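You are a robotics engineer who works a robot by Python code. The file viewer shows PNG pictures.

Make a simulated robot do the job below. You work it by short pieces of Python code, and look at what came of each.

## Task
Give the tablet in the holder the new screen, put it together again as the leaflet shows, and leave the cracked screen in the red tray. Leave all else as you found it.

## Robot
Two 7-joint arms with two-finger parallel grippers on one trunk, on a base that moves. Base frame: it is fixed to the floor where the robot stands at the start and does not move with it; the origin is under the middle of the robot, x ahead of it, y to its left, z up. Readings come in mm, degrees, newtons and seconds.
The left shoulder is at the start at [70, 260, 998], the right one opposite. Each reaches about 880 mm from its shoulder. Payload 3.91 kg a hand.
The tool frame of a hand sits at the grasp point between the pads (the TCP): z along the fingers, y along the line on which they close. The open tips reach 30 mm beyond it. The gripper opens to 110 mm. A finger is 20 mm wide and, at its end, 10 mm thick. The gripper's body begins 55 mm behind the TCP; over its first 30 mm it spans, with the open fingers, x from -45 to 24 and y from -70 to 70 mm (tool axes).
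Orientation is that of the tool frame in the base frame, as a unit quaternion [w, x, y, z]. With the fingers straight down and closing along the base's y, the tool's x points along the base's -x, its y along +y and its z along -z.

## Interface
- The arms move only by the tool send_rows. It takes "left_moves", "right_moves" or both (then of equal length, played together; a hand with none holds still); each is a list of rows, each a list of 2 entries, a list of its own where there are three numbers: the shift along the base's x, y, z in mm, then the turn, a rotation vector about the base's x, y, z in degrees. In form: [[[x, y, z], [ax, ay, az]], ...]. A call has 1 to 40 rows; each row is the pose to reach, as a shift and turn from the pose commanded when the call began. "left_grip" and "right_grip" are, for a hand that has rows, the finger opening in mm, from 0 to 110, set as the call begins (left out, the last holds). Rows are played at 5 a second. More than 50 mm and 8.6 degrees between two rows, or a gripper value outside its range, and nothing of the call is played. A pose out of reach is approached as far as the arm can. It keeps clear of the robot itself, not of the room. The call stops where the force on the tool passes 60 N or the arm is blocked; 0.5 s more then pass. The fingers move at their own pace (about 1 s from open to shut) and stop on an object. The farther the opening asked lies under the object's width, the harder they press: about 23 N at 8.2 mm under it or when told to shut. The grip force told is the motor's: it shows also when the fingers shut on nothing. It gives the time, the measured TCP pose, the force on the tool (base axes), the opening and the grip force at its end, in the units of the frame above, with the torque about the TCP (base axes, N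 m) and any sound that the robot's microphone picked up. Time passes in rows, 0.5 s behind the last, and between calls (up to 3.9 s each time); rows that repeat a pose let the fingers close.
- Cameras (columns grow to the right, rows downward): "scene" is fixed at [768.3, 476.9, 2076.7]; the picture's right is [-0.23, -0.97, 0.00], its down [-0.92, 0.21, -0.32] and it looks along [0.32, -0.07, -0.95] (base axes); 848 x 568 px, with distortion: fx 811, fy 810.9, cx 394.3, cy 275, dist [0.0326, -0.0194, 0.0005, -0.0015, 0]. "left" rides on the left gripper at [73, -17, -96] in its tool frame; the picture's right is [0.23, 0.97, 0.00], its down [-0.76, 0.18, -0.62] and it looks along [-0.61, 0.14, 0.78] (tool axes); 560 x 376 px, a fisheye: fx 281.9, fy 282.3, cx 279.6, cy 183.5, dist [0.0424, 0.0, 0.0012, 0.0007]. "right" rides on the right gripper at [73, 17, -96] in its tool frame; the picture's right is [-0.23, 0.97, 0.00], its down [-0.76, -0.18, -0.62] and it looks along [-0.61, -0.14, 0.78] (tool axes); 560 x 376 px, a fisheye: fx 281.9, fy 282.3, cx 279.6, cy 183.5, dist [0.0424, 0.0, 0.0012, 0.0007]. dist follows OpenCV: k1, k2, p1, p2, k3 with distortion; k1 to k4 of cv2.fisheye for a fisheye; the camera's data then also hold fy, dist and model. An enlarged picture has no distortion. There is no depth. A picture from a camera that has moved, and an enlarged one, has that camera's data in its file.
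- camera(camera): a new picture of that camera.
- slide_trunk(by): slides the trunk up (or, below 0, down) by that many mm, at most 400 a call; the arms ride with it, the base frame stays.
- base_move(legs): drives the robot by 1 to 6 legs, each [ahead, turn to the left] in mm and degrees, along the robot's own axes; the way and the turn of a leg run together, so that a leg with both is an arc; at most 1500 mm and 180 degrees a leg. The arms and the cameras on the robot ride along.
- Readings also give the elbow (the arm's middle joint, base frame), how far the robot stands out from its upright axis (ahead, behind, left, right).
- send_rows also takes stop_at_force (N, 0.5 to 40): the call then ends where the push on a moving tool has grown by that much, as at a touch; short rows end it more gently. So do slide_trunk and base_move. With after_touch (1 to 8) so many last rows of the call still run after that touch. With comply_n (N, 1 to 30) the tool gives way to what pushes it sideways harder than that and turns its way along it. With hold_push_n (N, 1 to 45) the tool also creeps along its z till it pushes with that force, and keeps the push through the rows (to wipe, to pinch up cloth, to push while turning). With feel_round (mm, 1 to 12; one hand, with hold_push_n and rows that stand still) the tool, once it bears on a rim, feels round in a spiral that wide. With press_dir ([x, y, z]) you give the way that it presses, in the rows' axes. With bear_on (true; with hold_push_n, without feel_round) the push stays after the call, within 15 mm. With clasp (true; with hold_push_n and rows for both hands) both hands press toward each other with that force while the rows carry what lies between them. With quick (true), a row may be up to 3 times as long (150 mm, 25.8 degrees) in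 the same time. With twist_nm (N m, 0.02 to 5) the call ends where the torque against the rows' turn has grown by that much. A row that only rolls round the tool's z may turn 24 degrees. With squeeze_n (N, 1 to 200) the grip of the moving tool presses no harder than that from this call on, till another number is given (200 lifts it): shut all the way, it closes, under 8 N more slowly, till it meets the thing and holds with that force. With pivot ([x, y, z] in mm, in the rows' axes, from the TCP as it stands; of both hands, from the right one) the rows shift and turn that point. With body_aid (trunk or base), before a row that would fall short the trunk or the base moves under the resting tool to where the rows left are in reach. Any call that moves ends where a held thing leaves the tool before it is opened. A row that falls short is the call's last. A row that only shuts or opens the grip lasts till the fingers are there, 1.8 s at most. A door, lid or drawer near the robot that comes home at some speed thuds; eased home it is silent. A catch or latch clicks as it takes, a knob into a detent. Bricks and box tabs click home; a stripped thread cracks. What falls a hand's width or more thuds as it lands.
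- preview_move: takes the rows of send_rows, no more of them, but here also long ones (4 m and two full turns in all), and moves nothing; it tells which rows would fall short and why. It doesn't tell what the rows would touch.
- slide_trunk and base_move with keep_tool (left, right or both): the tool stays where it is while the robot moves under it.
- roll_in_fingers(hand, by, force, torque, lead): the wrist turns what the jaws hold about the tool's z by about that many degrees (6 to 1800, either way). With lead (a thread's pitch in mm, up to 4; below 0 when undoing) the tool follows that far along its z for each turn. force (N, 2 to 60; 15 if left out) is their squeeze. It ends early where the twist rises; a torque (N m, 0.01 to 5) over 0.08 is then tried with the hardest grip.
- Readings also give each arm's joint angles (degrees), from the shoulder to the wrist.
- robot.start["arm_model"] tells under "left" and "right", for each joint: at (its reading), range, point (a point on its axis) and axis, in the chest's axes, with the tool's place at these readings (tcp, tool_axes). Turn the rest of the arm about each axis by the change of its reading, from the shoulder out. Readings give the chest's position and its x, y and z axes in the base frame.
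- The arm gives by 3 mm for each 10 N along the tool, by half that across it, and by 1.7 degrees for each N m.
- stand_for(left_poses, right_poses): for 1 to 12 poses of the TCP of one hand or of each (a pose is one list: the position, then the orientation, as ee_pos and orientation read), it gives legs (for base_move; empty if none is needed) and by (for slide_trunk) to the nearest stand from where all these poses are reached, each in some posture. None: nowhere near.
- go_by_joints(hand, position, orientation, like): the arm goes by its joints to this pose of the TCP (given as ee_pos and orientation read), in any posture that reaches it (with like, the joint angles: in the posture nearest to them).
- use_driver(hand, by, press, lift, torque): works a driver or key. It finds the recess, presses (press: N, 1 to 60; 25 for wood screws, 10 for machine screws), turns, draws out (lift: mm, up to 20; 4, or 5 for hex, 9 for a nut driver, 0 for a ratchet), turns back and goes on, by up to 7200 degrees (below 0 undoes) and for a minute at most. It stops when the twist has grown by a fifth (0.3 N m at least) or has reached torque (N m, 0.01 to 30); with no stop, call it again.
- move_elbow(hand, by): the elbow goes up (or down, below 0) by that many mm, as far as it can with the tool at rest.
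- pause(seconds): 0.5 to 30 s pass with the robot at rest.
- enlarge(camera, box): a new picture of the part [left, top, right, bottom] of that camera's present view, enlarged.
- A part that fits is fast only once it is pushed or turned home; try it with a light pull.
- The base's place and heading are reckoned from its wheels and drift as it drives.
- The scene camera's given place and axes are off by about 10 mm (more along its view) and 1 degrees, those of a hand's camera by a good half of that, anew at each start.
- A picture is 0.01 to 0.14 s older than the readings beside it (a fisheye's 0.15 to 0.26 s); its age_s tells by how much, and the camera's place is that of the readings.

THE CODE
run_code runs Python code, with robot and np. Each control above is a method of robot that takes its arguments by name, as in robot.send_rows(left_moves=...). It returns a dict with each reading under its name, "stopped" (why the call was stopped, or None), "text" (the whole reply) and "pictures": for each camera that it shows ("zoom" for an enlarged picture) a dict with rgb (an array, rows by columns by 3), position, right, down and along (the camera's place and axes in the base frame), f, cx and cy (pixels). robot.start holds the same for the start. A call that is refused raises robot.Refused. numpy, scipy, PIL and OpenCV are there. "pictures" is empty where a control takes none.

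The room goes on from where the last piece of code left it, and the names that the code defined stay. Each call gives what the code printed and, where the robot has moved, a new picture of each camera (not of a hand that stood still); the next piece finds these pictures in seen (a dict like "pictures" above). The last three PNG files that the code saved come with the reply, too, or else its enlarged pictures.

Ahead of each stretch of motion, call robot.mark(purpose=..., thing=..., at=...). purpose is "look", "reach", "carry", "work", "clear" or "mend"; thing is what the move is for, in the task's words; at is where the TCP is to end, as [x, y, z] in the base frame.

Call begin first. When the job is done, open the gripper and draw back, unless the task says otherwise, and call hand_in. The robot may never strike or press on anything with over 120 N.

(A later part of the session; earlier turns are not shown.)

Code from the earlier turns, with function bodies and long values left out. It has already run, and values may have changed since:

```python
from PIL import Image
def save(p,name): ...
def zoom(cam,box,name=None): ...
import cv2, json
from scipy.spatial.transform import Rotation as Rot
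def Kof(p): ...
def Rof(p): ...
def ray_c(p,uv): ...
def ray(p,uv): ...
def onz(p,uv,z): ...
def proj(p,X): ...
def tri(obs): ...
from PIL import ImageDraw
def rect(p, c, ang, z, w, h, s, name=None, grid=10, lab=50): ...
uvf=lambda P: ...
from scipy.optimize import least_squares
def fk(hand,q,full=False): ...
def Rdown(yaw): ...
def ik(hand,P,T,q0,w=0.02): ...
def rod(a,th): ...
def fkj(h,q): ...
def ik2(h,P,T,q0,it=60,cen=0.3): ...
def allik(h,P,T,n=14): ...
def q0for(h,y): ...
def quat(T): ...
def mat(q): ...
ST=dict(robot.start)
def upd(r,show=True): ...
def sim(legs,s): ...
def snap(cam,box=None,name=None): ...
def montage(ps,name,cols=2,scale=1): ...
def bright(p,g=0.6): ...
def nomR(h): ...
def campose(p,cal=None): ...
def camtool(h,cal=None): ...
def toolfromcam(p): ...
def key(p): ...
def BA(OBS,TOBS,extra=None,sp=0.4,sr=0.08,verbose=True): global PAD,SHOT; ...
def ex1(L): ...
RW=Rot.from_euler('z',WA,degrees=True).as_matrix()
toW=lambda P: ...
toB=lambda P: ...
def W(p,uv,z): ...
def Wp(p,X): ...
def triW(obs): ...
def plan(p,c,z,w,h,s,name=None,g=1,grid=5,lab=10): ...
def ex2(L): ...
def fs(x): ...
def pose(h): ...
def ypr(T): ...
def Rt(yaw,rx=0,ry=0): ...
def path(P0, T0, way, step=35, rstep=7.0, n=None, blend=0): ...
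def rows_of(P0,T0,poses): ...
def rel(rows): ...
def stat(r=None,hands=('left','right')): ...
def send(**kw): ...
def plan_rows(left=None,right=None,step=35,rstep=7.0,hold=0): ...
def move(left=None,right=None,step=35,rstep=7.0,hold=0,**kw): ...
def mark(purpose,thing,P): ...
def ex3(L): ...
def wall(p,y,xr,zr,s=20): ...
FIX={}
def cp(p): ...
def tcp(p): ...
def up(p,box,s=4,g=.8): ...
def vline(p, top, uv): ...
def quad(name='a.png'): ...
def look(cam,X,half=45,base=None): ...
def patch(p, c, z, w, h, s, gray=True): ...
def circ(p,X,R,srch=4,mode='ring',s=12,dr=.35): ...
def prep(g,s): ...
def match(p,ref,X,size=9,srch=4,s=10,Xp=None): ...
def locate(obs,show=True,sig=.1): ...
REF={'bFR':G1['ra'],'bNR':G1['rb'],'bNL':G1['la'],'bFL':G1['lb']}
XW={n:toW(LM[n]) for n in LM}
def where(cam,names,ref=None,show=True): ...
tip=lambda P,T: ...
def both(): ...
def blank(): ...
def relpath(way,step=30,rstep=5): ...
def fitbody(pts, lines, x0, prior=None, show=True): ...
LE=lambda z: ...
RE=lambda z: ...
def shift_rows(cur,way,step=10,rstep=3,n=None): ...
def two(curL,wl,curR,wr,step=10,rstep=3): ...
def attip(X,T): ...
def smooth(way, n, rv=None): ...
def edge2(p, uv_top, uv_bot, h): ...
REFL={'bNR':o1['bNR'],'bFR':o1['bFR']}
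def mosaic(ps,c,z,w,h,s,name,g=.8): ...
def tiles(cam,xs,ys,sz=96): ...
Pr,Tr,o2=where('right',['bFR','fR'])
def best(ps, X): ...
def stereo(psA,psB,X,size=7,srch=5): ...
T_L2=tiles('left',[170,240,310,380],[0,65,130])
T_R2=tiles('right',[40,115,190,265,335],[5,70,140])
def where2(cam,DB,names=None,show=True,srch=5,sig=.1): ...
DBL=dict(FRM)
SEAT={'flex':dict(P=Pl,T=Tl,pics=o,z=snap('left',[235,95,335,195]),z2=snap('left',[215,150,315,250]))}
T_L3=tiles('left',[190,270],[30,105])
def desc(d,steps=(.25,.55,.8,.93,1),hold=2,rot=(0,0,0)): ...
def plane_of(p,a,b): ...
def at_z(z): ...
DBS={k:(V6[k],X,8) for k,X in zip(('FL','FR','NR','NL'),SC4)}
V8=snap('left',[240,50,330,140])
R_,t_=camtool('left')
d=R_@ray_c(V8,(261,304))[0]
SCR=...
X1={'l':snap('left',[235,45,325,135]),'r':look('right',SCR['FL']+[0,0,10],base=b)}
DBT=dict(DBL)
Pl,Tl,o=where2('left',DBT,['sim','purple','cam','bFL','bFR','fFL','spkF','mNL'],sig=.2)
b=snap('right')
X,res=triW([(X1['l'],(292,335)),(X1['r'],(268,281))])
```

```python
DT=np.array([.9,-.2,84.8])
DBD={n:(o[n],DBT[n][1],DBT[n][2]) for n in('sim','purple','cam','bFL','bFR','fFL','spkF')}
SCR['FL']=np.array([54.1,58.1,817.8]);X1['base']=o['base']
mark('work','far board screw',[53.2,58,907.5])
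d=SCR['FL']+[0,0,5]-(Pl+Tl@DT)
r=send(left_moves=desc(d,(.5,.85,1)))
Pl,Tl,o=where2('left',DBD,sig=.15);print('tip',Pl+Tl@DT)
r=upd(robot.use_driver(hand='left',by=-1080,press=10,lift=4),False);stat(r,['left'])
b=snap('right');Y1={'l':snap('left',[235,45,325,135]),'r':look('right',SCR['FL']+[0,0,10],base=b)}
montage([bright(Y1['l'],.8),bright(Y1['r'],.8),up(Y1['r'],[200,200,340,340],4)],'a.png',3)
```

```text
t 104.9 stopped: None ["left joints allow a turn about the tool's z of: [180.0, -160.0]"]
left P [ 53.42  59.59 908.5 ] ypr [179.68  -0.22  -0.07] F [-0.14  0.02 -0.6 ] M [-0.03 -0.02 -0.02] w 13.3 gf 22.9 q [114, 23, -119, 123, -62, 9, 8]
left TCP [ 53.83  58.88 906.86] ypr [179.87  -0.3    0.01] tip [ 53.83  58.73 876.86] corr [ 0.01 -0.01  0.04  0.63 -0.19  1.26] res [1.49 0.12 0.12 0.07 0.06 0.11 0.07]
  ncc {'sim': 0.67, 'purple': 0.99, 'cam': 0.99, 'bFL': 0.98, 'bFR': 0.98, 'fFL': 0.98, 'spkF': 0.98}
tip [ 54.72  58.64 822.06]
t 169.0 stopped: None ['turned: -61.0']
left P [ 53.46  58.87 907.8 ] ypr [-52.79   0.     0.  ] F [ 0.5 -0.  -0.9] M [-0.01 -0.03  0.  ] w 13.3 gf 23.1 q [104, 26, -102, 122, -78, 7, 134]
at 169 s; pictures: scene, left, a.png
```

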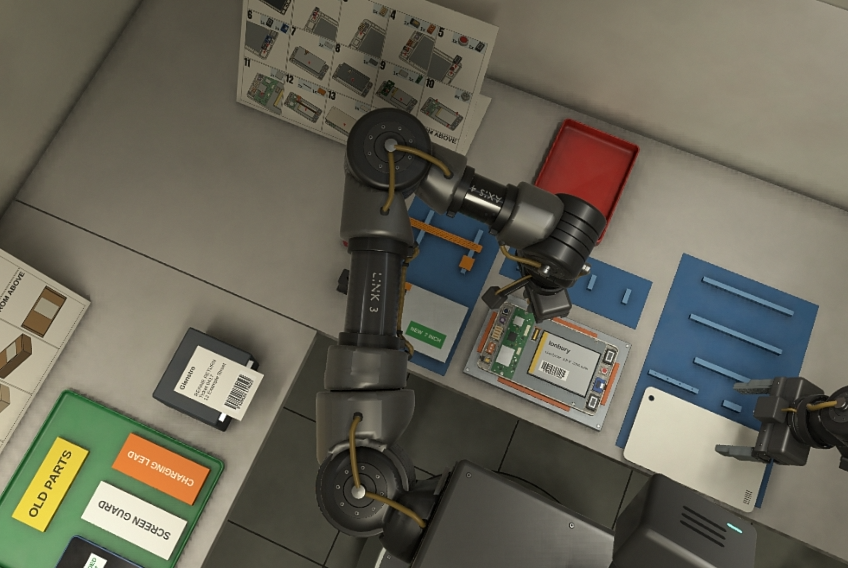

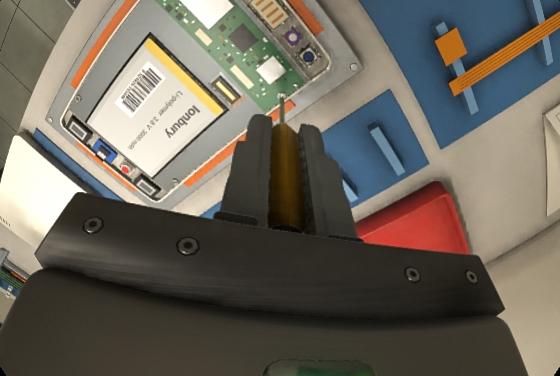

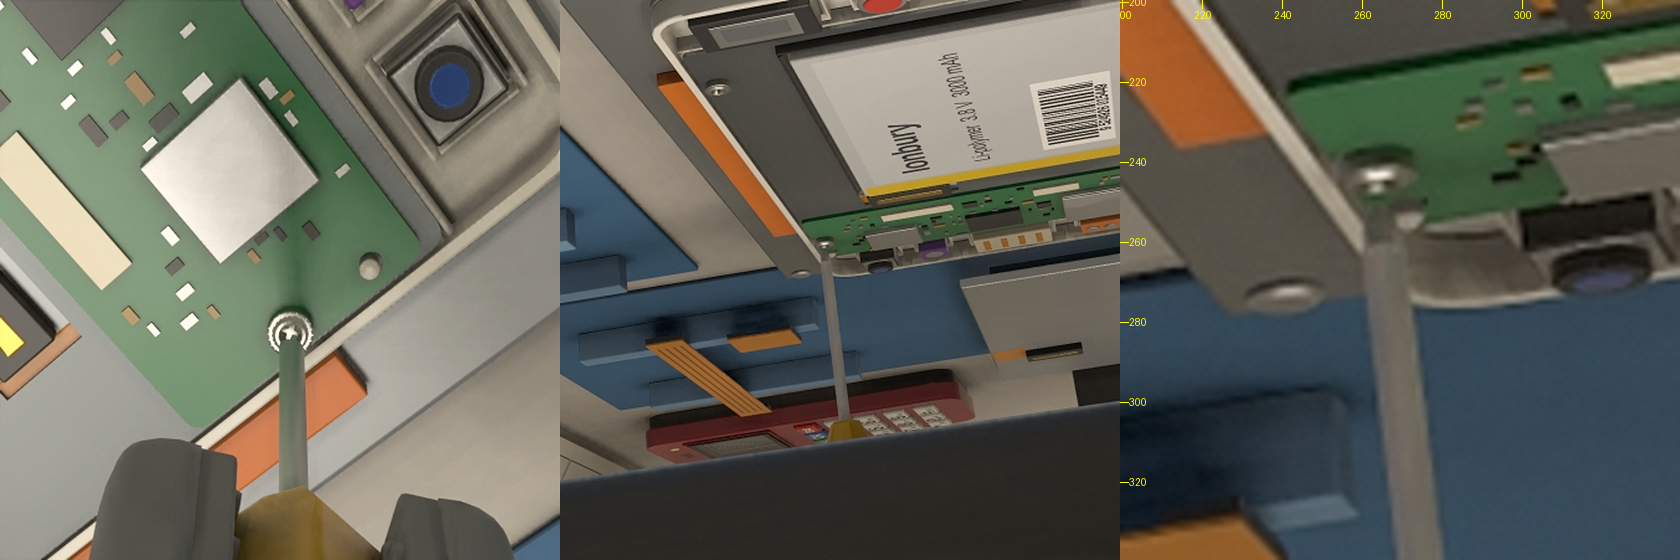

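```python
print(r['text'])
Pl,Tl,o=where2('left',DBD,sig=.15);print('tip',Pl+Tl@DT)
a=patch(X1['l'],SCR['FL'][:2],817.8,9,9,50,False);b_=patch(Y1['l'],SCR['FL'][:2],817.8,9,9,50,False);c_=patch(T_L3[1],SCR['FL'][:2],817.8,9,9,50,False);d_=patch(T_L2[0],SCR['NL'][:2],817.8,9,9,50,False)
montage([a,b_,c_,d_],'a.png',4)
zz=look('right',SCR['FL']+[0,0,5],half=20);zs_=look('scene',SCR['FL']+[0,0,5],half=20)
montage([bright(zz,.7),bright(zs_,.8),bright(snap('left',[262,80,302,120]),.8)],'b.png',3)
```

```text
clock: 169.0
left_ee_pos: [1083.8, 210.7, 907.8]
left_orientation: [0.0, 0.702, 0.712, 0.0]
left_ft_force: [0.4, -0.3, -0.9]
left_ft_torque: [-0.03, -0.02, 0.0]
left_grip_width: 13.3
left_gripper_force: 23.1
left_joint angles: [103.7, 26.3, -102.3, 122.1, -78.2, 7.1, 134.5]
left_elbow: [1208.5, 407.2, 1215.8]
right_ee_pos: [837.9, -35.7, 900.6]
right_orientation: [0.192, -0.442, 0.87, 0.103]
right_ft_force: [0.8, -0.1, -0.2]
right_ft_torque: [0.01, 0.0, -0.02]
right_grip_width: 88.2
right_gripper_force: 0.1
right_joint angles: [98.7, 46.5, -102.2, 132.2, -56.8, 3.9, 83.9]
right_elbow: [590.2, -271.5, 1173.5]
trunk travel left (down, up): [-650.0, 290.0]
robot x, y, heading: [632.8, 350.8, -38.3]
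stands out: [498.0, 284.0, 468.0, 586.0]
chest position: [632.8, 349.3, 1140.0]
chest axes: [[0.7843, -0.6204, -0.0001], [0.6204, 0.7843, 0.0001], [0.0, -0.0002, 1.0]]
turned: -61.0
left TCP [ 54.46  57.94 905.32] ypr [-52.67  -0.09  -0.08] tip [ 54.5   57.89 875.32] corr [ 0.04  0.02 -0.04 -0.48 -0.27 -0.73] res [0.28 0.14 0.42 0.4  0.26 0.16]
  ncc {'sim': 0.65, 'purple': 0.86, 'cam': 0.66, 'bFL': 0.75, 'bFR': 0.22, 'fFL': 0.69, 'spkF': 0.98}
tip [ 53.87  58.4  820.52]
at 169 s; pictures: a.png
```

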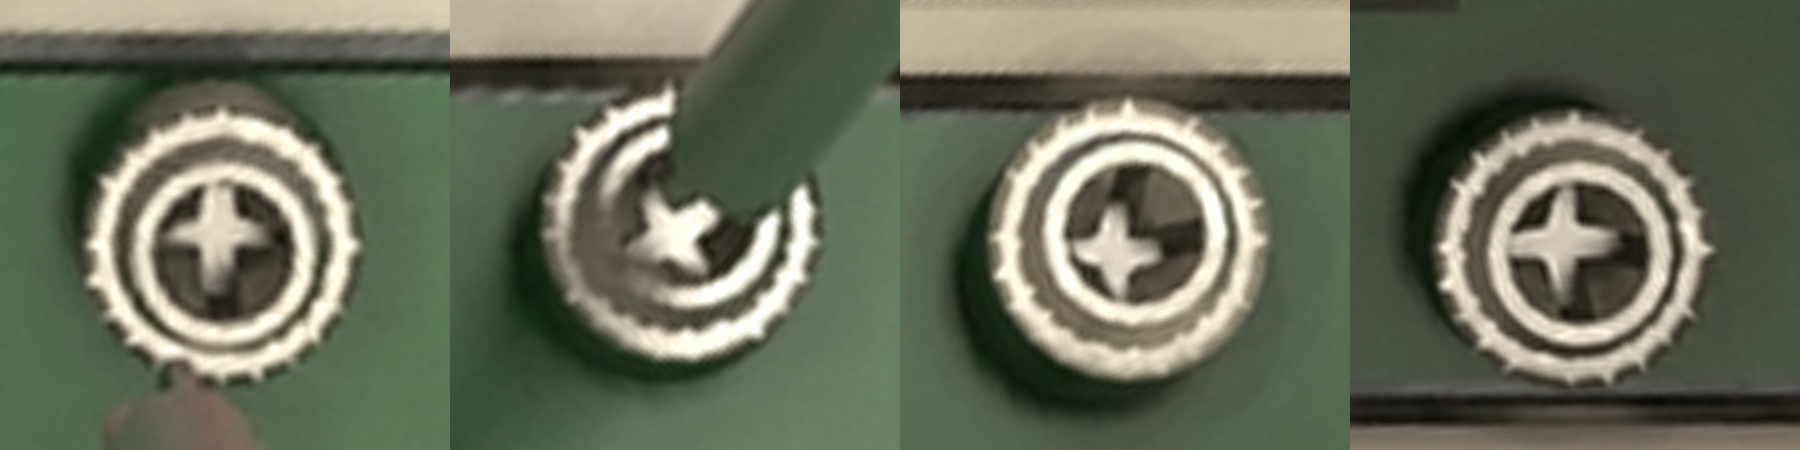

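```python
DBD2={n:(o[n],DBT[n][1],DBT[n][2]) for n in('sim','purple','cam','bFL','fFL','spkF')}
def roll_rows(deg,z=0,xy=(0,0),start=0,step=23.5):
    n=int(np.ceil(abs(deg)/step))+1;v=np.ones(n);v[0]=v[-1]=.5
    return [[[xy[0],xy[1],z],[0,0,start+a]] for a in np.cumsum(v)/v.sum()*deg]
def piv(T): return [float(x) for x in RW@(T@DT)]
rows=rel(roll_rows(-270)+[[[0,0,0],[0,0,-270]]]*2)
try: r=send(left_moves=rows,pivot=piv(Tl))
except robot.Refused as e: print('refused',e)
b=snap('right');Y1={'l':snap('left',[235,45,325,135]),'r':look('right',SCR['FL']+[0,0,10],base=b)}
montage([bright(Y1['l'],.8),up(Y1['l'],[220,260,360,400],4),up(Y1['r'],[200,200,340,340],4)],'a.png',3)
Pl,Tl,o=where2('left',DBD2,sig=.15);print('tip',Pl+Tl@DT)
```

```text
t 172.0 stopped: None ["left joints allow a turn about the tool's z of: [40.0, -300.0]"]
left P [ 53.75  59.83 907.1 ] ypr [37.2   0.21 -0.28] F [-0.12 -0.34 -0.6 ] M [ 0.02 -0.05 -0.02] w 13.3 gf 23.2 q [114, 23, -118, 123, -63, 9, -134]
left TCP [ 53.69  59.93 905.38] ypr [37.35  0.2  -0.32] tip [ 53.86  60.04 875.38] corr [ 0.   -0.02  0.05 -0.32  0.07  1.21] res [0.37 0.02 0.34]
  ncc {'sim': 0.85, 'purple': 0.84, 'cam': 0.7, 'bFL': 0.08, 'fFL': 0.46}
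tip [ 53.57  59.52 820.58]
at 172 s; pictures: scene, left, a.png
```

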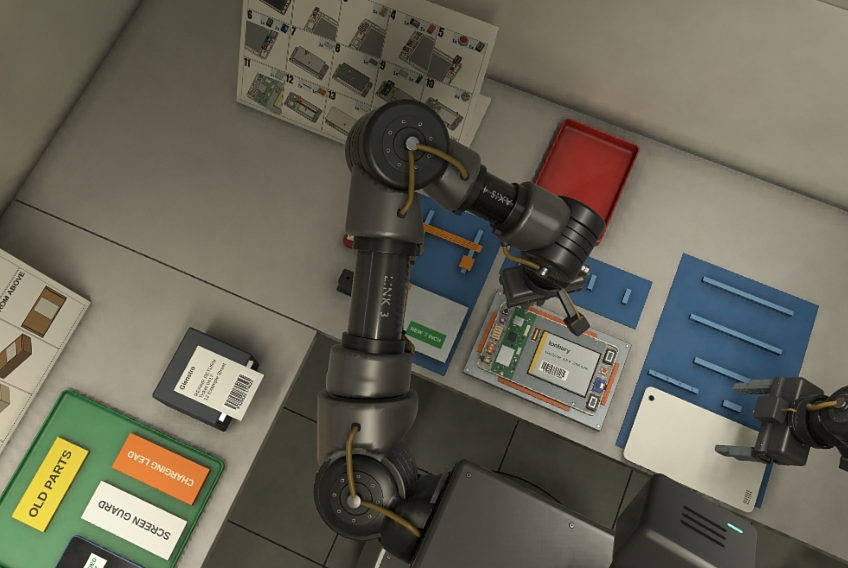

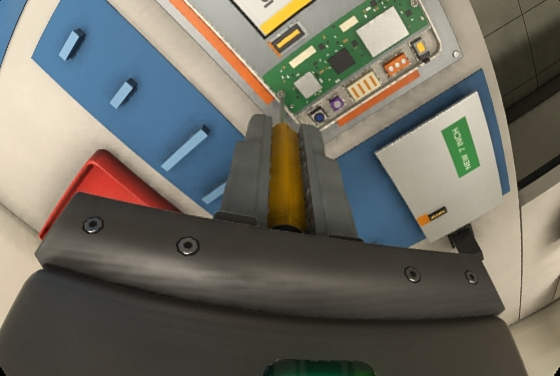

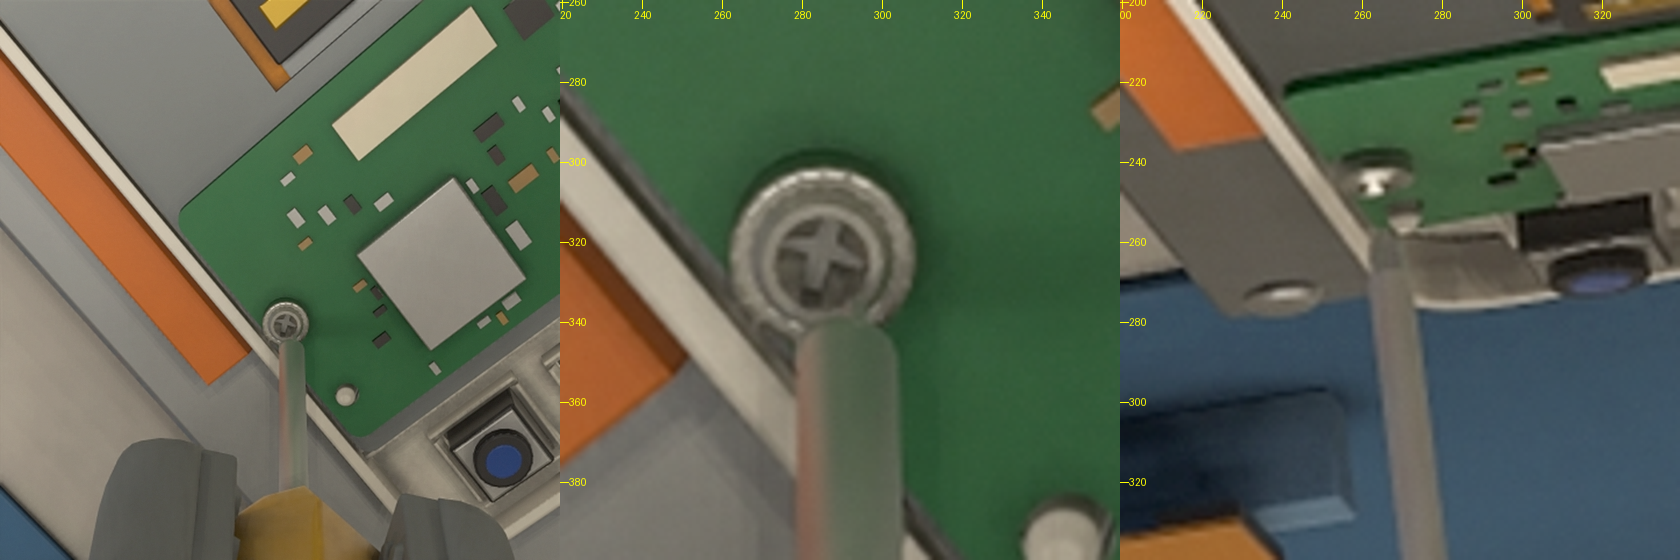

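```python
d=R_@ray_c(Y1['l'],(291.5,351))[0];print('shaft end centre in tool',t_+d*((82-t_[2])/d[2]))
S_=W(Y1['l'],(285,323),817.9)[0];print('screw',S_)
DBD3={n:(o[n],DBT[n][1],DBT[n][2]) for n in('sim','purple','cam','fFL')}
DBD3['chips']=(Y1['l'],np.array([44,47,816.6]),10)
d=S_-(Pl+Tl@DT);print(d)
r=send(left_moves=rel([[[d[0],d[1],-.5]],[[d[0],d[1],-1.5]],[[d[0],d[1],-2.5]]]))
r=send(left_moves=rel([[[0,0,0]]]*5),hold_push_n=6)
Pl,Tl,o=where2('left',DBD3,sig=.15);print('tip',Pl+Tl@DT,'screw in tool',Tl.T@(S_-Pl))
b=snap('right');Y1={'l':snap('left',[235,45,325,135]),'r':look('right',SCR['FL']+[0,0,10],base=b)}
montage([up(Y1['l'],[220,260,360,400],4),up(Y1['r'],[200,200,340,340],4)],'a.png',3)
```

```text
shaft end centre in tool [ 0.47 -0.1  82.  ]
screw [ 53.62  58.38 817.9 ]
[ 0.05 -1.14 -2.68]
t 172.9 stopped: None ["left joints allow a turn about the tool's z of: [40.0, -300.0]"]
left P [ 53.8   58.75 904.9 ] ypr [37.32  0.21 -0.28] F [ 0.08  0.06 -0.9 ] M [-0.01  0.01  0.01] w 13.3 gf 23.6 q [114, 23, -118, 123, -63, 8, -134]
t 174.1 stopped: None ["left joints allow a turn about the tool's z of: [40.0, -300.0]"]
left P [ 53.09  58.36 903.4 ] ypr [37.43  0.3  -0.21] F [0.27 1.32 5.9 ] M [ 0.04  0.   -0.03] w 13.3 gf 23.8 q [113, 23, -118, 123, -63, 8, -134]
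left TCP [ 53.92  58.64 900.91] ypr [37.38  0.35 -0.24] tip [ 54.05  58.82 870.91] corr [ 0.    0.02 -0.08 -0.61 -0.76 -0.75] res [0.14 0.07 0.08 0.18 0.15]
  ncc {'sim': 0.99, 'purple': 0.99, 'cam': 0.98, 'fFL': 0.92, 'chips': 0.98}
tip [ 53.69  58.46 816.11] screw in tool [ 0.99 -0.22 83.01]
at 174 s; pictures: scene, left, a.png
```

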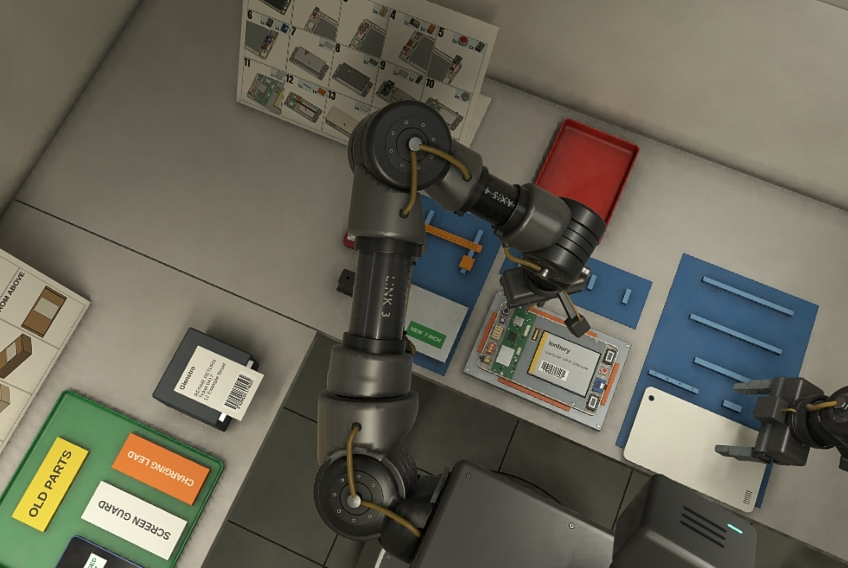

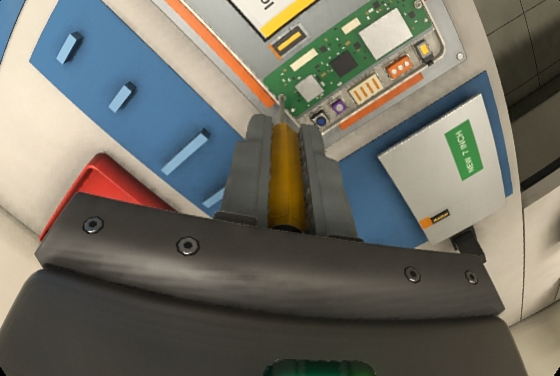

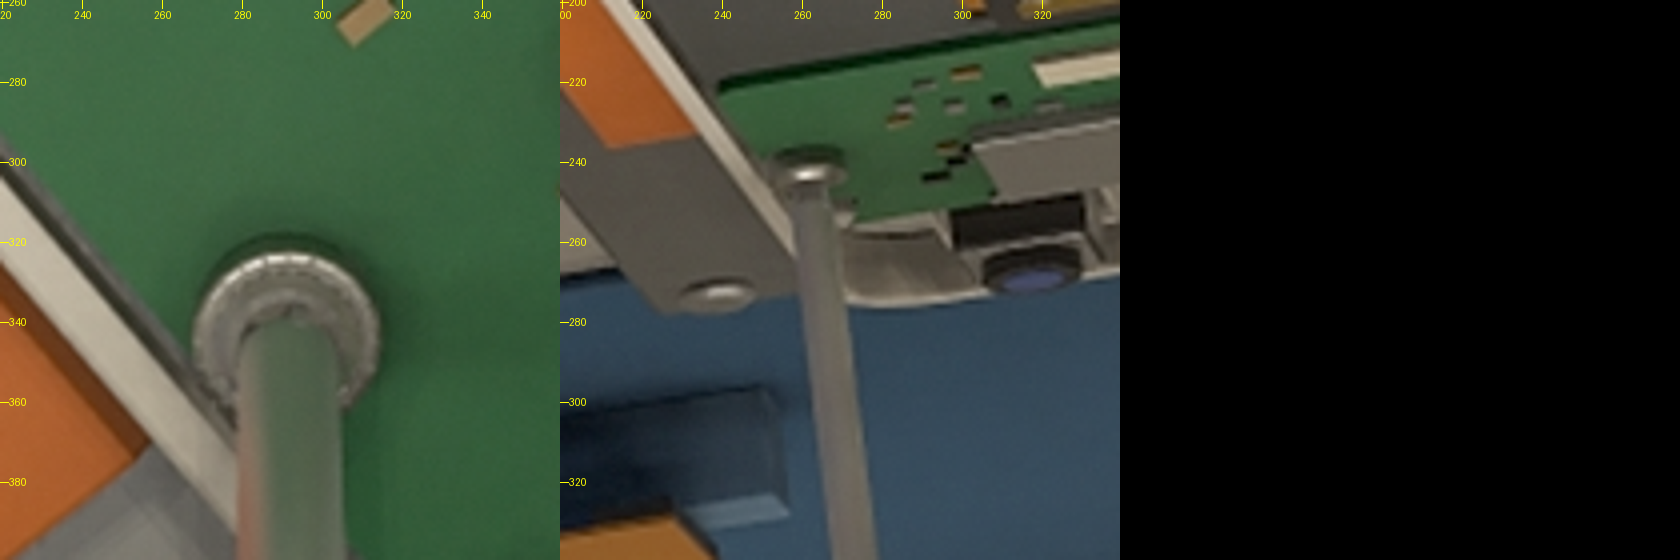

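```python
z0=Pl[2]
r=send(left_moves=rel(roll_rows(270)+[[[0,0,0],[0,0,270]]]*2),pivot=piv(Tl),hold_push_n=6)
Pl,Tl,o=where2('left',DBD2,sig=.15);print('tip',Pl+Tl@DT,'rise',Pl[2]-z0)
b=snap('right');Y1={'l':snap('left',[235,45,325,135]),'r':look('right',SCR['FL']+[0,0,10],base=b)}
montage([up(Y1['l'],[220,260,360,400],4),up(Y1['r'],[200,200,340,340],4)],'a.png',2)
```

```text
t 177.4 stopped: None ["left joints allow a turn about the tool's z of: [300.0, -30.0]"]
left P [ 53.23  58.34 903.7 ] ypr [-52.95  -0.26  -0.19] F [0.53 0.64 5.7 ] M [ 0.06 -0.1   0.02] w 13.3 gf 23.1 q [102, 26, -102, 122, -79, 6, 134]
left TCP [ 54.01  58.03 902.44] ypr [-52.98  -0.24  -0.25] tip [ 54.14  57.91 872.44] corr [-0.02  0.   -0.05  0.04 -0.13  0.89] res [0.03 0.07 0.07 0.08 0.08 0.03]
  ncc {'sim': 0.97, 'purple': 0.98, 'cam': 0.97, 'bFL': 0.98, 'fFL': 1.0, 'spkF': 0.98}
tip [ 53.68  58.28 817.64] rise 1.5311801034447399
at 177 s; pictures: scene, left, a.png
```

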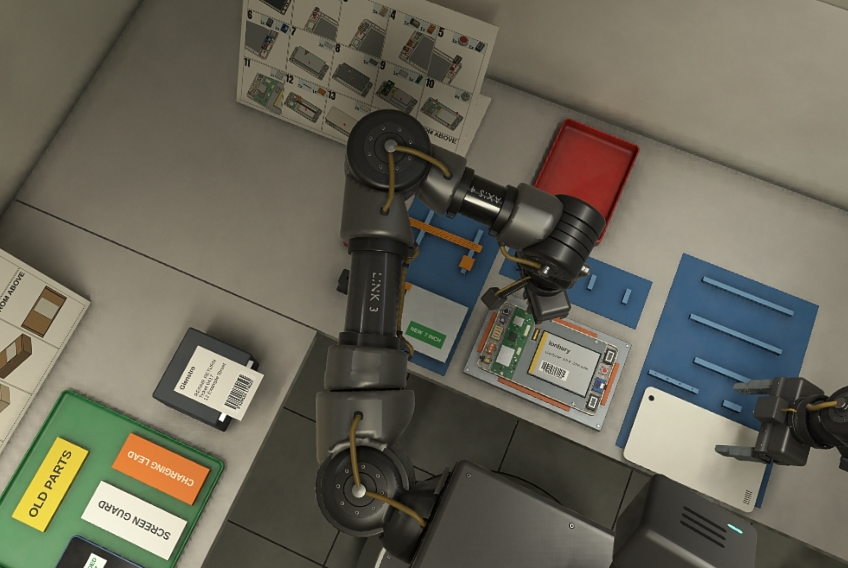

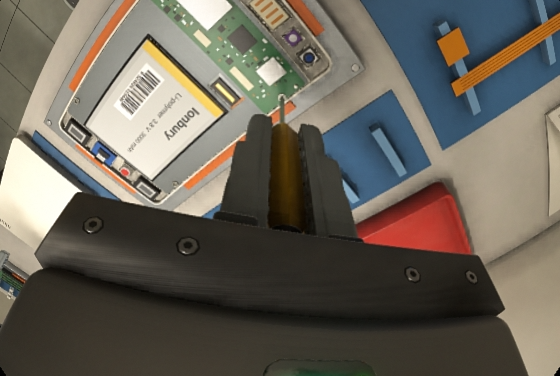

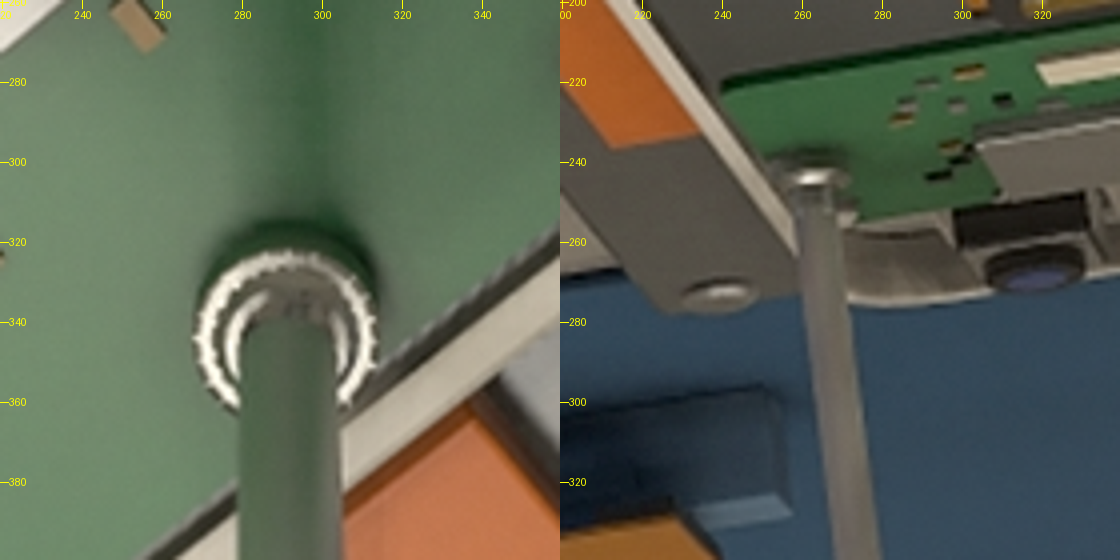

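```python
def cycle_rows(sgn=1,lift=4.5,rise=.3,deg=270):
    rows=[[[0,0,lift*.6],[0,0,0]],[[0,0,lift],[0,0,0]]]
    rows+=roll_rows(-sgn*270,lift)
    rows+=[[[0,0,lift*t],[0,0,-sgn*270]] for t in (.6,.25,0)]
    tr=roll_rows(sgn*deg,0,start=-sgn*270)
    return rel(rows+tr)
def cycle(sgn=1,push=6,lift=4.5,deg=270):
    T=pose('left')[1]
    rows=[[[0,0,lift*.6],[0,0,0]],[[0,0,lift],[0,0,0]]]+roll_rows(-sgn*270,lift)+[[[0,0,lift*t],[0,0,-sgn*270]] for t in (.65,.35,.15)]
    r=upd(robot.send_rows(left_moves=rel(rows),pivot=piv(T)),False);h1=[l for l in r['text'].split('\n') if 'heard' in l];z1=ST['left_ee_pos'][2];f1=np.array(ST['left_ft_force'])@RW
    T=pose('left')[1]
    r=upd(robot.send_rows(left_moves=rel(roll_rows(sgn*deg)),pivot=piv(T),hold_push_n=push),False);h2=[l for l in r['text'].split('\n') if 'heard' in l]
    print('in z',z1,'F',f1,h1,'| end z',ST['left_ee_pos'][2],'F',np.array(ST['left_ft_force'])@RW,'Mz',ST['left_ft_torque'][2],h2,r['stopped'],'t',r['clock'])
ims=[]
for k in range(3):
    cycle()
    b=snap('right');ims+=[up(snap('left',[235,45,325,135]),[240,290,340,390],3),up(look('right',SCR['FL']+[0,0,10],base=b),[215,200,315,300],3)]
montage(ims,'a.png',6)
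```

```text
in z 904.5 F [-0.36  0.48 11.3 ] [] | end z 902.9 F [0.66 0.11 7.1 ] Mz 0.0 [] None t 184.4
in z 904.2 F [-0.76 -0.31  9.3 ] [] | end z 903.1 F [-0.6 -0.2  4.3] Mz 0.0 [] None t 191.5
in z 903.1 F [-0.47  0.64  4.4 ] [] | end z 903.9 F [-0.55 -0.78  5.7 ] Mz -0.01 [] None t 198.3
at 198 s; pictures: scene, a.png
```

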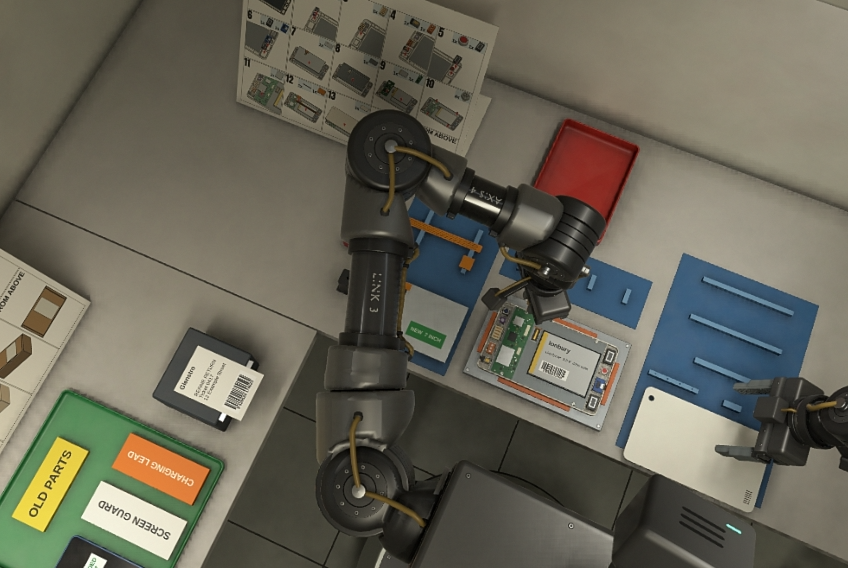

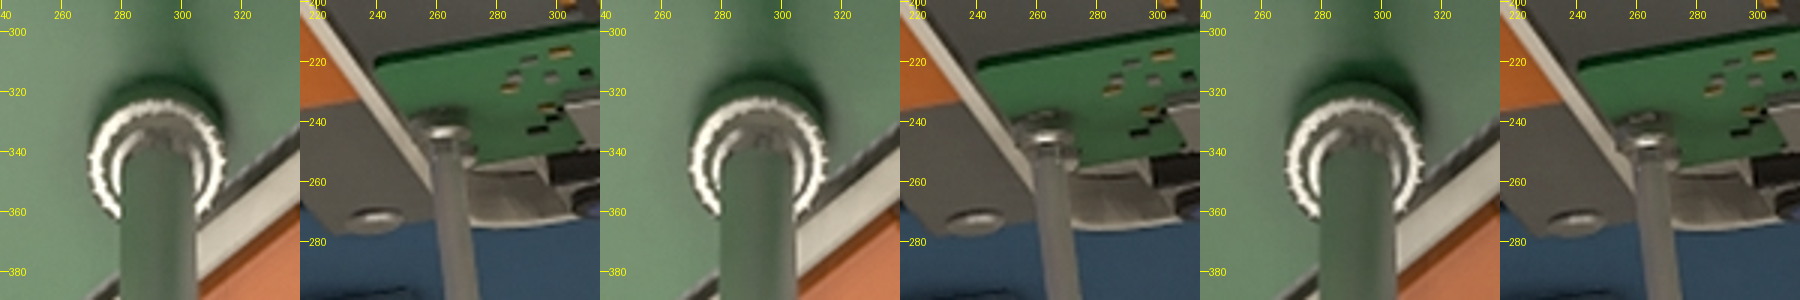

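```python
def locate(obs,show=True,sig=.1,syaw=None):
    syaw=syaw or SYAW
    p0=obs[0][0];k=key(p0);R0,o0=campose(p0);R0=RW.T@R0;o0=toW(o0)
    rc=[ray_c(p,uv)[0] for p,uv,X in obs]
    def f(x):
        R=Rot.from_rotvec(np.radians(x[:3])).as_matrix()@R0;r=[]
        for (p,uv,X),d in zip(obs,rc):
            c=R.T@(X-o0-x[3:]);n=np.linalg.norm(c);r.append((c/n-d)*n/sig)
        return np.r_[np.ravel(r),x[:3]/[.08,.08,syaw],x[3:]/(1.5 if syaw<.2 else [6,6,1.5])]
    s=least_squares(f,np.zeros(6),loss='soft_l1',f_scale=2);FIX[k]=(Rot.from_rotvec(np.radians(s.x[:3])).as_matrix(),s.x[3:])
    P,T=tcp(p0)
    if show:print(p0['cam'],'TCP',P,'ypr',ypr(T),'tip',P+30*T[:,2],'corr',s.x,'res',(np.linalg.norm(s.fun[:-6].reshape(-1,3),axis=1)*sig).round(2))
    return P,T
SYAW=.08
def height(DB):
    global SYAW
    SYAW=3
    try: P,T,o=where2('left',DB,show=False,sig=.15)
    finally: SYAW=.08
    return P+T@DT,ypr(T)
print(height(DBD2))
ims=[]
for k in range(3):
    cycle();print(height(DBD2))
    b=snap('right');ims+=[up(snap('left',[235,45,325,135]),[240,290,340,390],3),up(look('right',SCR['FL']+[0,0,10],base=b),[215,200,315,300],3)]
montage(ims,'a.png',6)
```

```text
(array([ 53.71,  58.22, 818.18]), array([-53.94,  -0.16,  -0.47]))
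in z 904.4 F [1.69 0.75 5.2 ] [] | end z 904.2 F [0.64 0.47 6.2 ] Mz -0.01 [] None t 205.3
(array([ 53.79,  58.11, 818.46]), array([-53.19,  -0.07,  -0.3 ]))
in z 904.6 F [-0.13  1.02 11.3 ] [] | end z 904.5 F [-2.55 -1.26  5.2 ] Mz -0.02 [] None t 212.3
(array([ 54.05,  58.31, 818.32]), array([-55.35,  -0.65,  -0.22]))
in z 904.6 F [-0.08  0.44  6.4 ] [] | end z 906.3 F [0.38 0.16 4.5 ] Mz -0.04 [] None t 219.3
(array([ 52.44,  58.29, 820.39]), array([-55.97,  -0.21,  -0.36]))
at 219 s; pictures: scene, a.png
```

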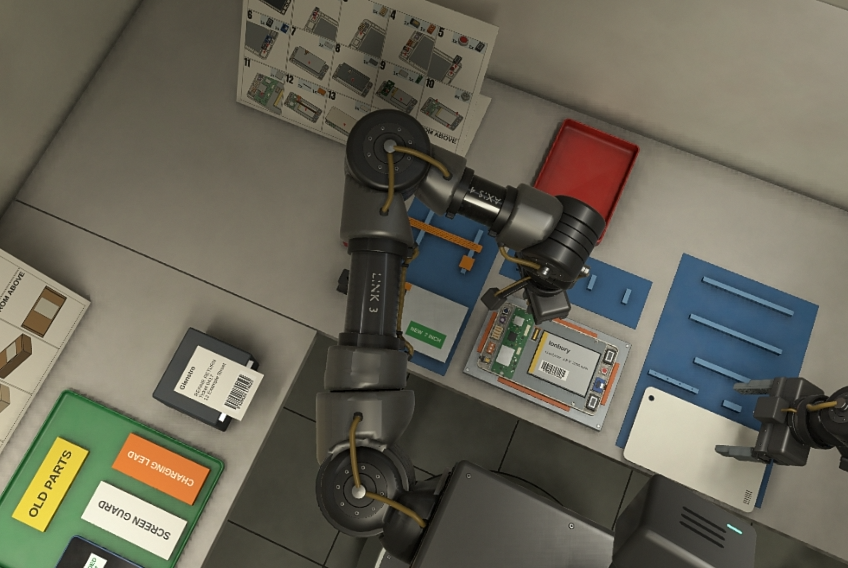

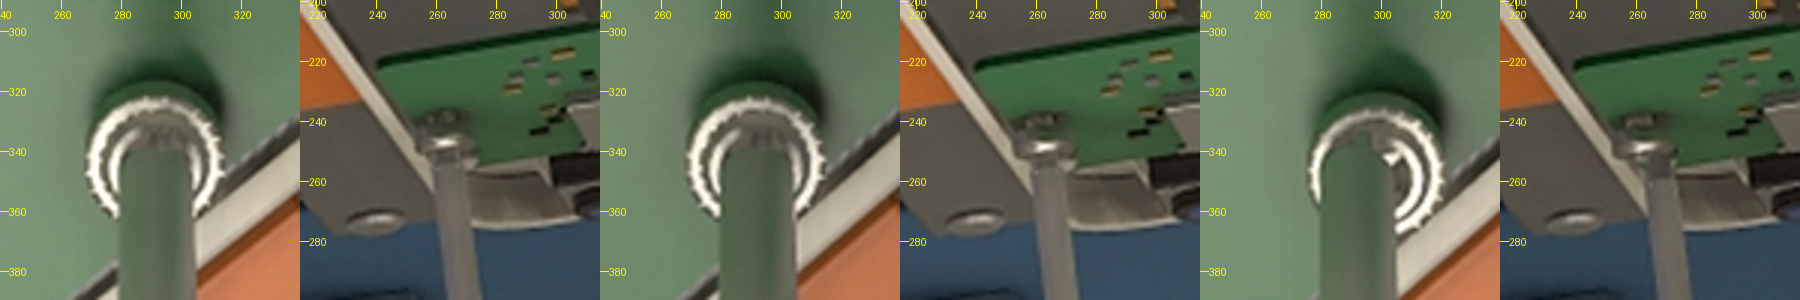

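```python
def sq(**kw):
    r=upd(robot.send_rows(**kw),False);h=[l for l in r['text'].split('\n') if 'heard' in l]
    if h or r['stopped']:print('   ',h,r['stopped'])
    return r
Fw=lambda h='left':np.array(ST[h+'_ft_force'])@RW
def tipnow(DB,**k):
    P,T,o=where2('left',DB,show=False,sig=.15,**k);return P+T@DT
def windback(sgn=1,lift=4.5,deg=270):
    sq(left_moves=rel([[[0,0,lift*.6],[0,0,0]],[[0,0,lift],[0,0,0]]]+roll_rows(-sgn*deg,lift)+[[[0,0,lift],[0,0,-sgn*deg]]]*2),pivot=piv(pose('left')[1]))
def setin(DB,goal,press=1.0):
    # goal: where the tip is when it sits in the recess
    t=tipnow(DB);d=goal-t;print('  off',-d,end='')
    sq(left_moves=rel([[[d[0],d[1],min(0,d[2]+2.3)]],[[d[0],d[1],d[2]+1.2]],[[d[0],d[1],d[2]-press]],[[d[0],d[1],d[2]-press]]]))
    for k in range(4):
        t=tipnow(DB);d=goal-t;print(' ->',-d,'F',Fw(),end='')
        if -d[2]<.7 and np.hypot(*d[:2])<.6:break
        if Fw()[2]<1.5 and np.hypot(*d[:2])<.6: sq(left_moves=rel([[[0,0,d[2]-press]]]*2));continue
        up_=max(0,(Fw()[2]-1)*.3)
        sq(left_moves=rel([[[0,0,up_]],[[d[0],d[1],up_]],[[d[0],d[1],up_]],[[d[0],d[1],up_+d[2]-press]],[[d[0],d[1],up_+d[2]-press]]]))
    print();return t
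def turn(deg,push=6,**k):
    r=sq(left_moves=rel(roll_rows(deg)),pivot=piv(pose('left')[1]),hold_push_n=push,**k);print('  turned; F',Fw(),'Mz',ST['left_ft_torque'][2],'t',r['clock']);return r
def sideview(X):
    p=look('right',X+[0,0,10]);u,v=Wp(p,X)[0].astype(int);return up(p,[u-50,v-45,u+50,v+55],3)
ims=[];g=np.array([53.69,58.46,817.8])
for k in range(2):
    windback();t=setin(DBD3,g);g[2]=t[2]+.3;turn(270);ims.append(sideview(SCR['FL']))
montage(ims,'a.png',6)
```

```text
off [-0.41 -0.04  2.03] -> [0.2  0.74 1.64] F [-0.6  0.3  0.1] -> [0.12 0.17 0.13] F [1.33 0.73 6.3 ]
  turned; F [ 0.34 -0.12  7.3 ] Mz 0.02 t 227.9
  off [-0.75  1.65  0.67] -> [ 0.57 -0.37  0.53] F [-0.5 -0.5  1.1] -> [ 0.47 -0.31  0.05] F [-1.44 -0.07  1.5 ]
  turned; F [-0.14  0.52  5.5 ] Mz 0.02 t 236.9
at 237 s; pictures: scene, a.png
```

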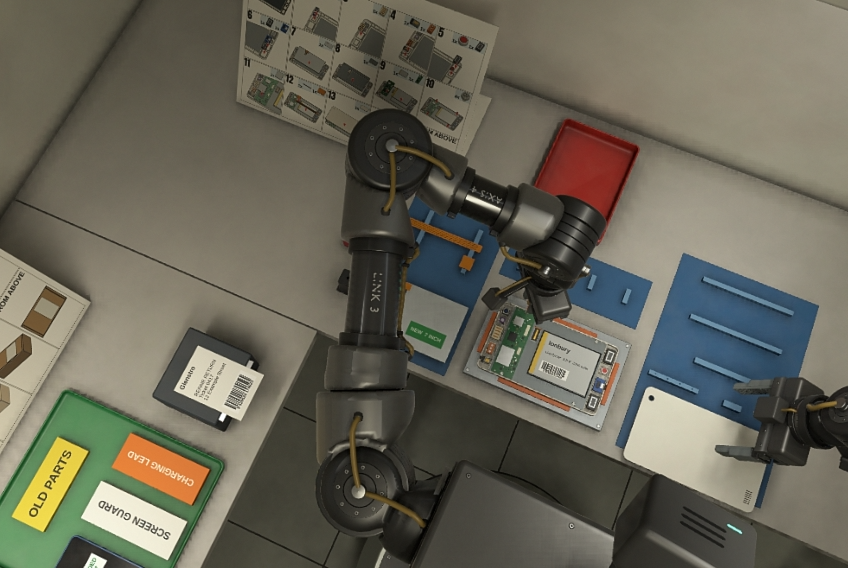

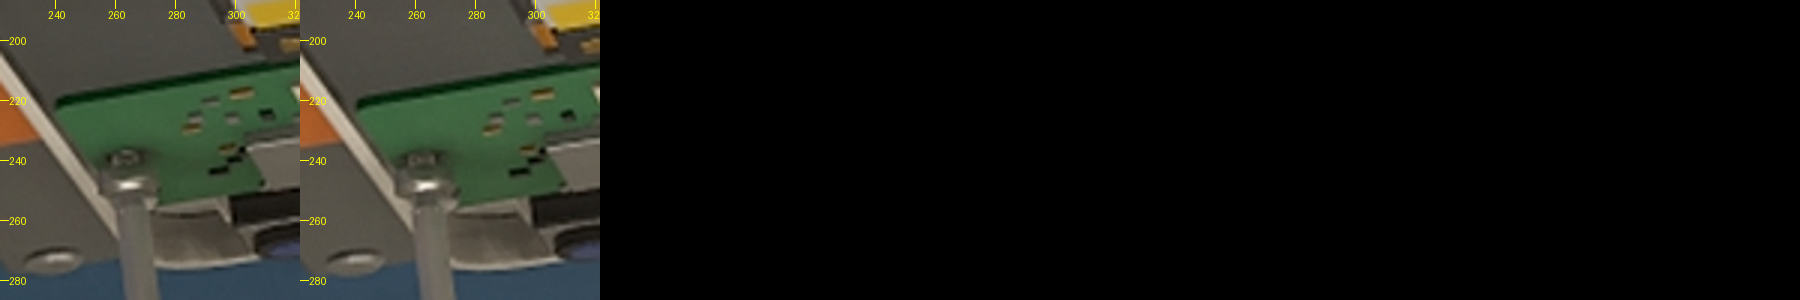

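```python
mark('carry','far board screw',[53.2,58,915])
r=send(left_moves=rel([[[0,0,z]] for z in (1,2,3,4.5,6.5,9,11,11,11)]))
p=look('right',SCR['FL']+[0,0,10]);Y1={'l':snap('left',[235,45,325,135]),'r':p}
montage([up(Y1['l'],[220,260,360,400],4),up(Y1['r'],[200,200,340,340],4)],'a.png',2)
```

```text
t 238.7 stopped: None ["left joints allow a turn about the tool's z of: [310.0, -30.0]"]
left P [ 52.98  57.16 914.  ] ypr [-52.79  -0.13  -0.1 ] F [-0.04  0.22 -0.3 ] M [-0.02 -0.01 -0.01] w 13.3 gf 23.3 q [109, 25, -109, 123, -71, 9, 135]
at 239 s; pictures: scene, left, a.png
```

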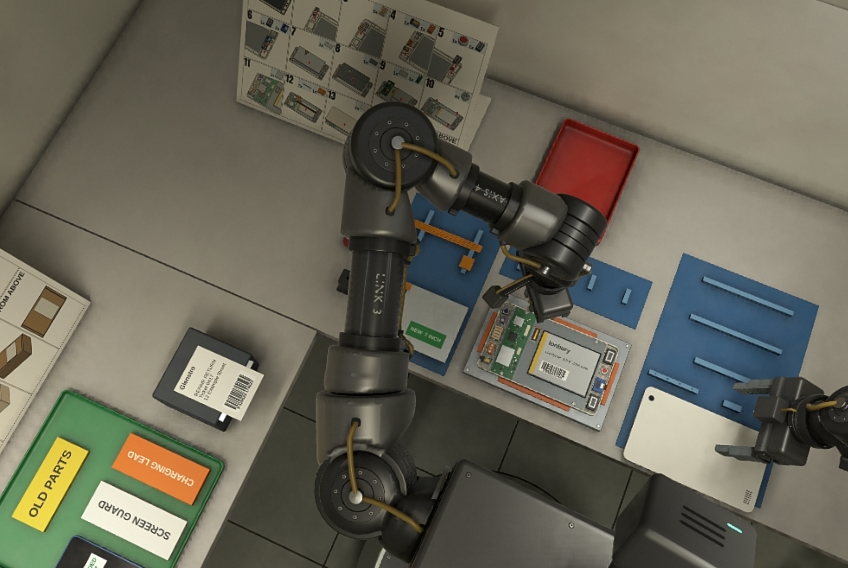

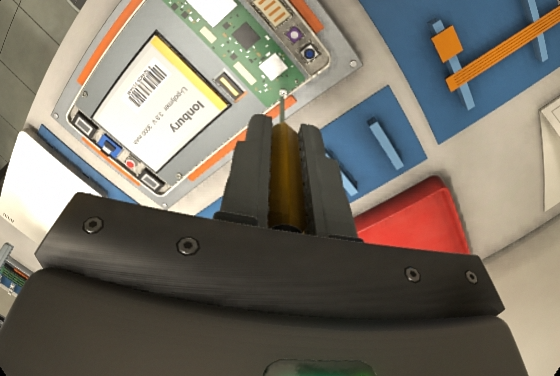

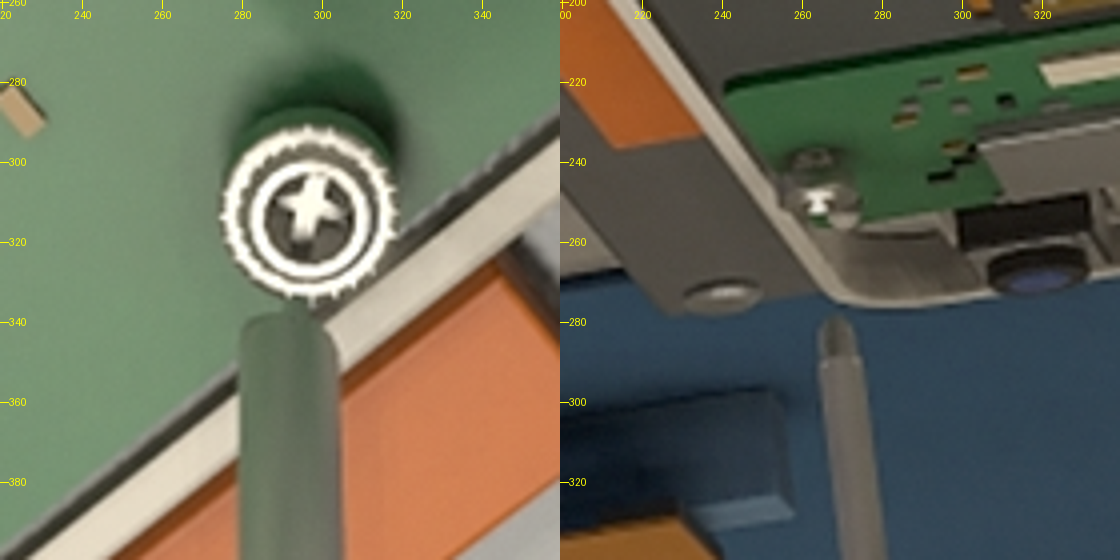

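```python
def side(p,X,w=12,h=12,s=40,n=(0,1,0)):
    # picture laid on the upright plane through X that faces the camera
    o=cp(p)['position'];f=(X-o)*[1,1,0];f/=np.linalg.norm(f);e=np.array([-f[1],f[0],0])*-1
    a=(np.arange(w*s)-w*s/2)/s;z=-(np.arange(h*s)-h*s/2)/s;A_,Z=np.meshgrid(a,z)
    uv=Wp(p,X+A_.reshape(-1,1)*e+Z.reshape(-1,1)*[0,0,1]).reshape(*A_.shape,2).astype(np.float32)
    I=Image.fromarray(cv2.remap(bright(p,.8),uv[...,0],uv[...,1],cv2.INTER_CUBIC));d=ImageDraw.Draw(I)
    for zz in range(int(X[2]-h/2)+1,int(X[2]+h/2)+1):
        y=h*s/2-(zz-X[2])*s;d.line([(0,y),(8,y)],fill='yellow');d.text((10,y-5),str(zz),fill='yellow')
    return np.array(I)
def alignto(p,ref,X):
    # give p the located pose of ref (same arm pose), then trim by a board feature
    q=dict(p);q['position']=ref['position'];q['right'],q['down'],q['along']=ref['right'],ref['down'],ref['along']
    u=Wp(ref,X)[0].astype(int);v=Wp(q,X)[0].astype(int);g=lambda a:cv2.resize(a.astype(np.float32).mean(2),None,fx=4,fy=4,interpolation=cv2.INTER_CUBIC)
    m=cv2.matchTemplate(g(q['rgb'][v[1]-24:v[1]+24,v[0]-30:v[0]+30]),g(ref['rgb'][u[1]-16:u[1]+16,u[0]-22:u[0]+22]),cv2.TM_CCOEFF_NORMED);i,j=np.unravel_index(m.argmax(),m.shape)
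    a=Wp(ref,X)[0]-u;b=Wp(q,X)[0]-v
    q['cx']=q['cx']+j/4-8+a[0]-b[0];q['cy']=q['cy']+i/4-8+a[1]-b[1];return q
Xb=np.array([44,50,816.6]);S_=np.array([54.2,58,818.])
montage([side(X1['r'],S_),side(alignto(Y1['r'],X1['r'],Xb),S_)],'a.png')
```

```text
at 239 s; pictures: a.png
```

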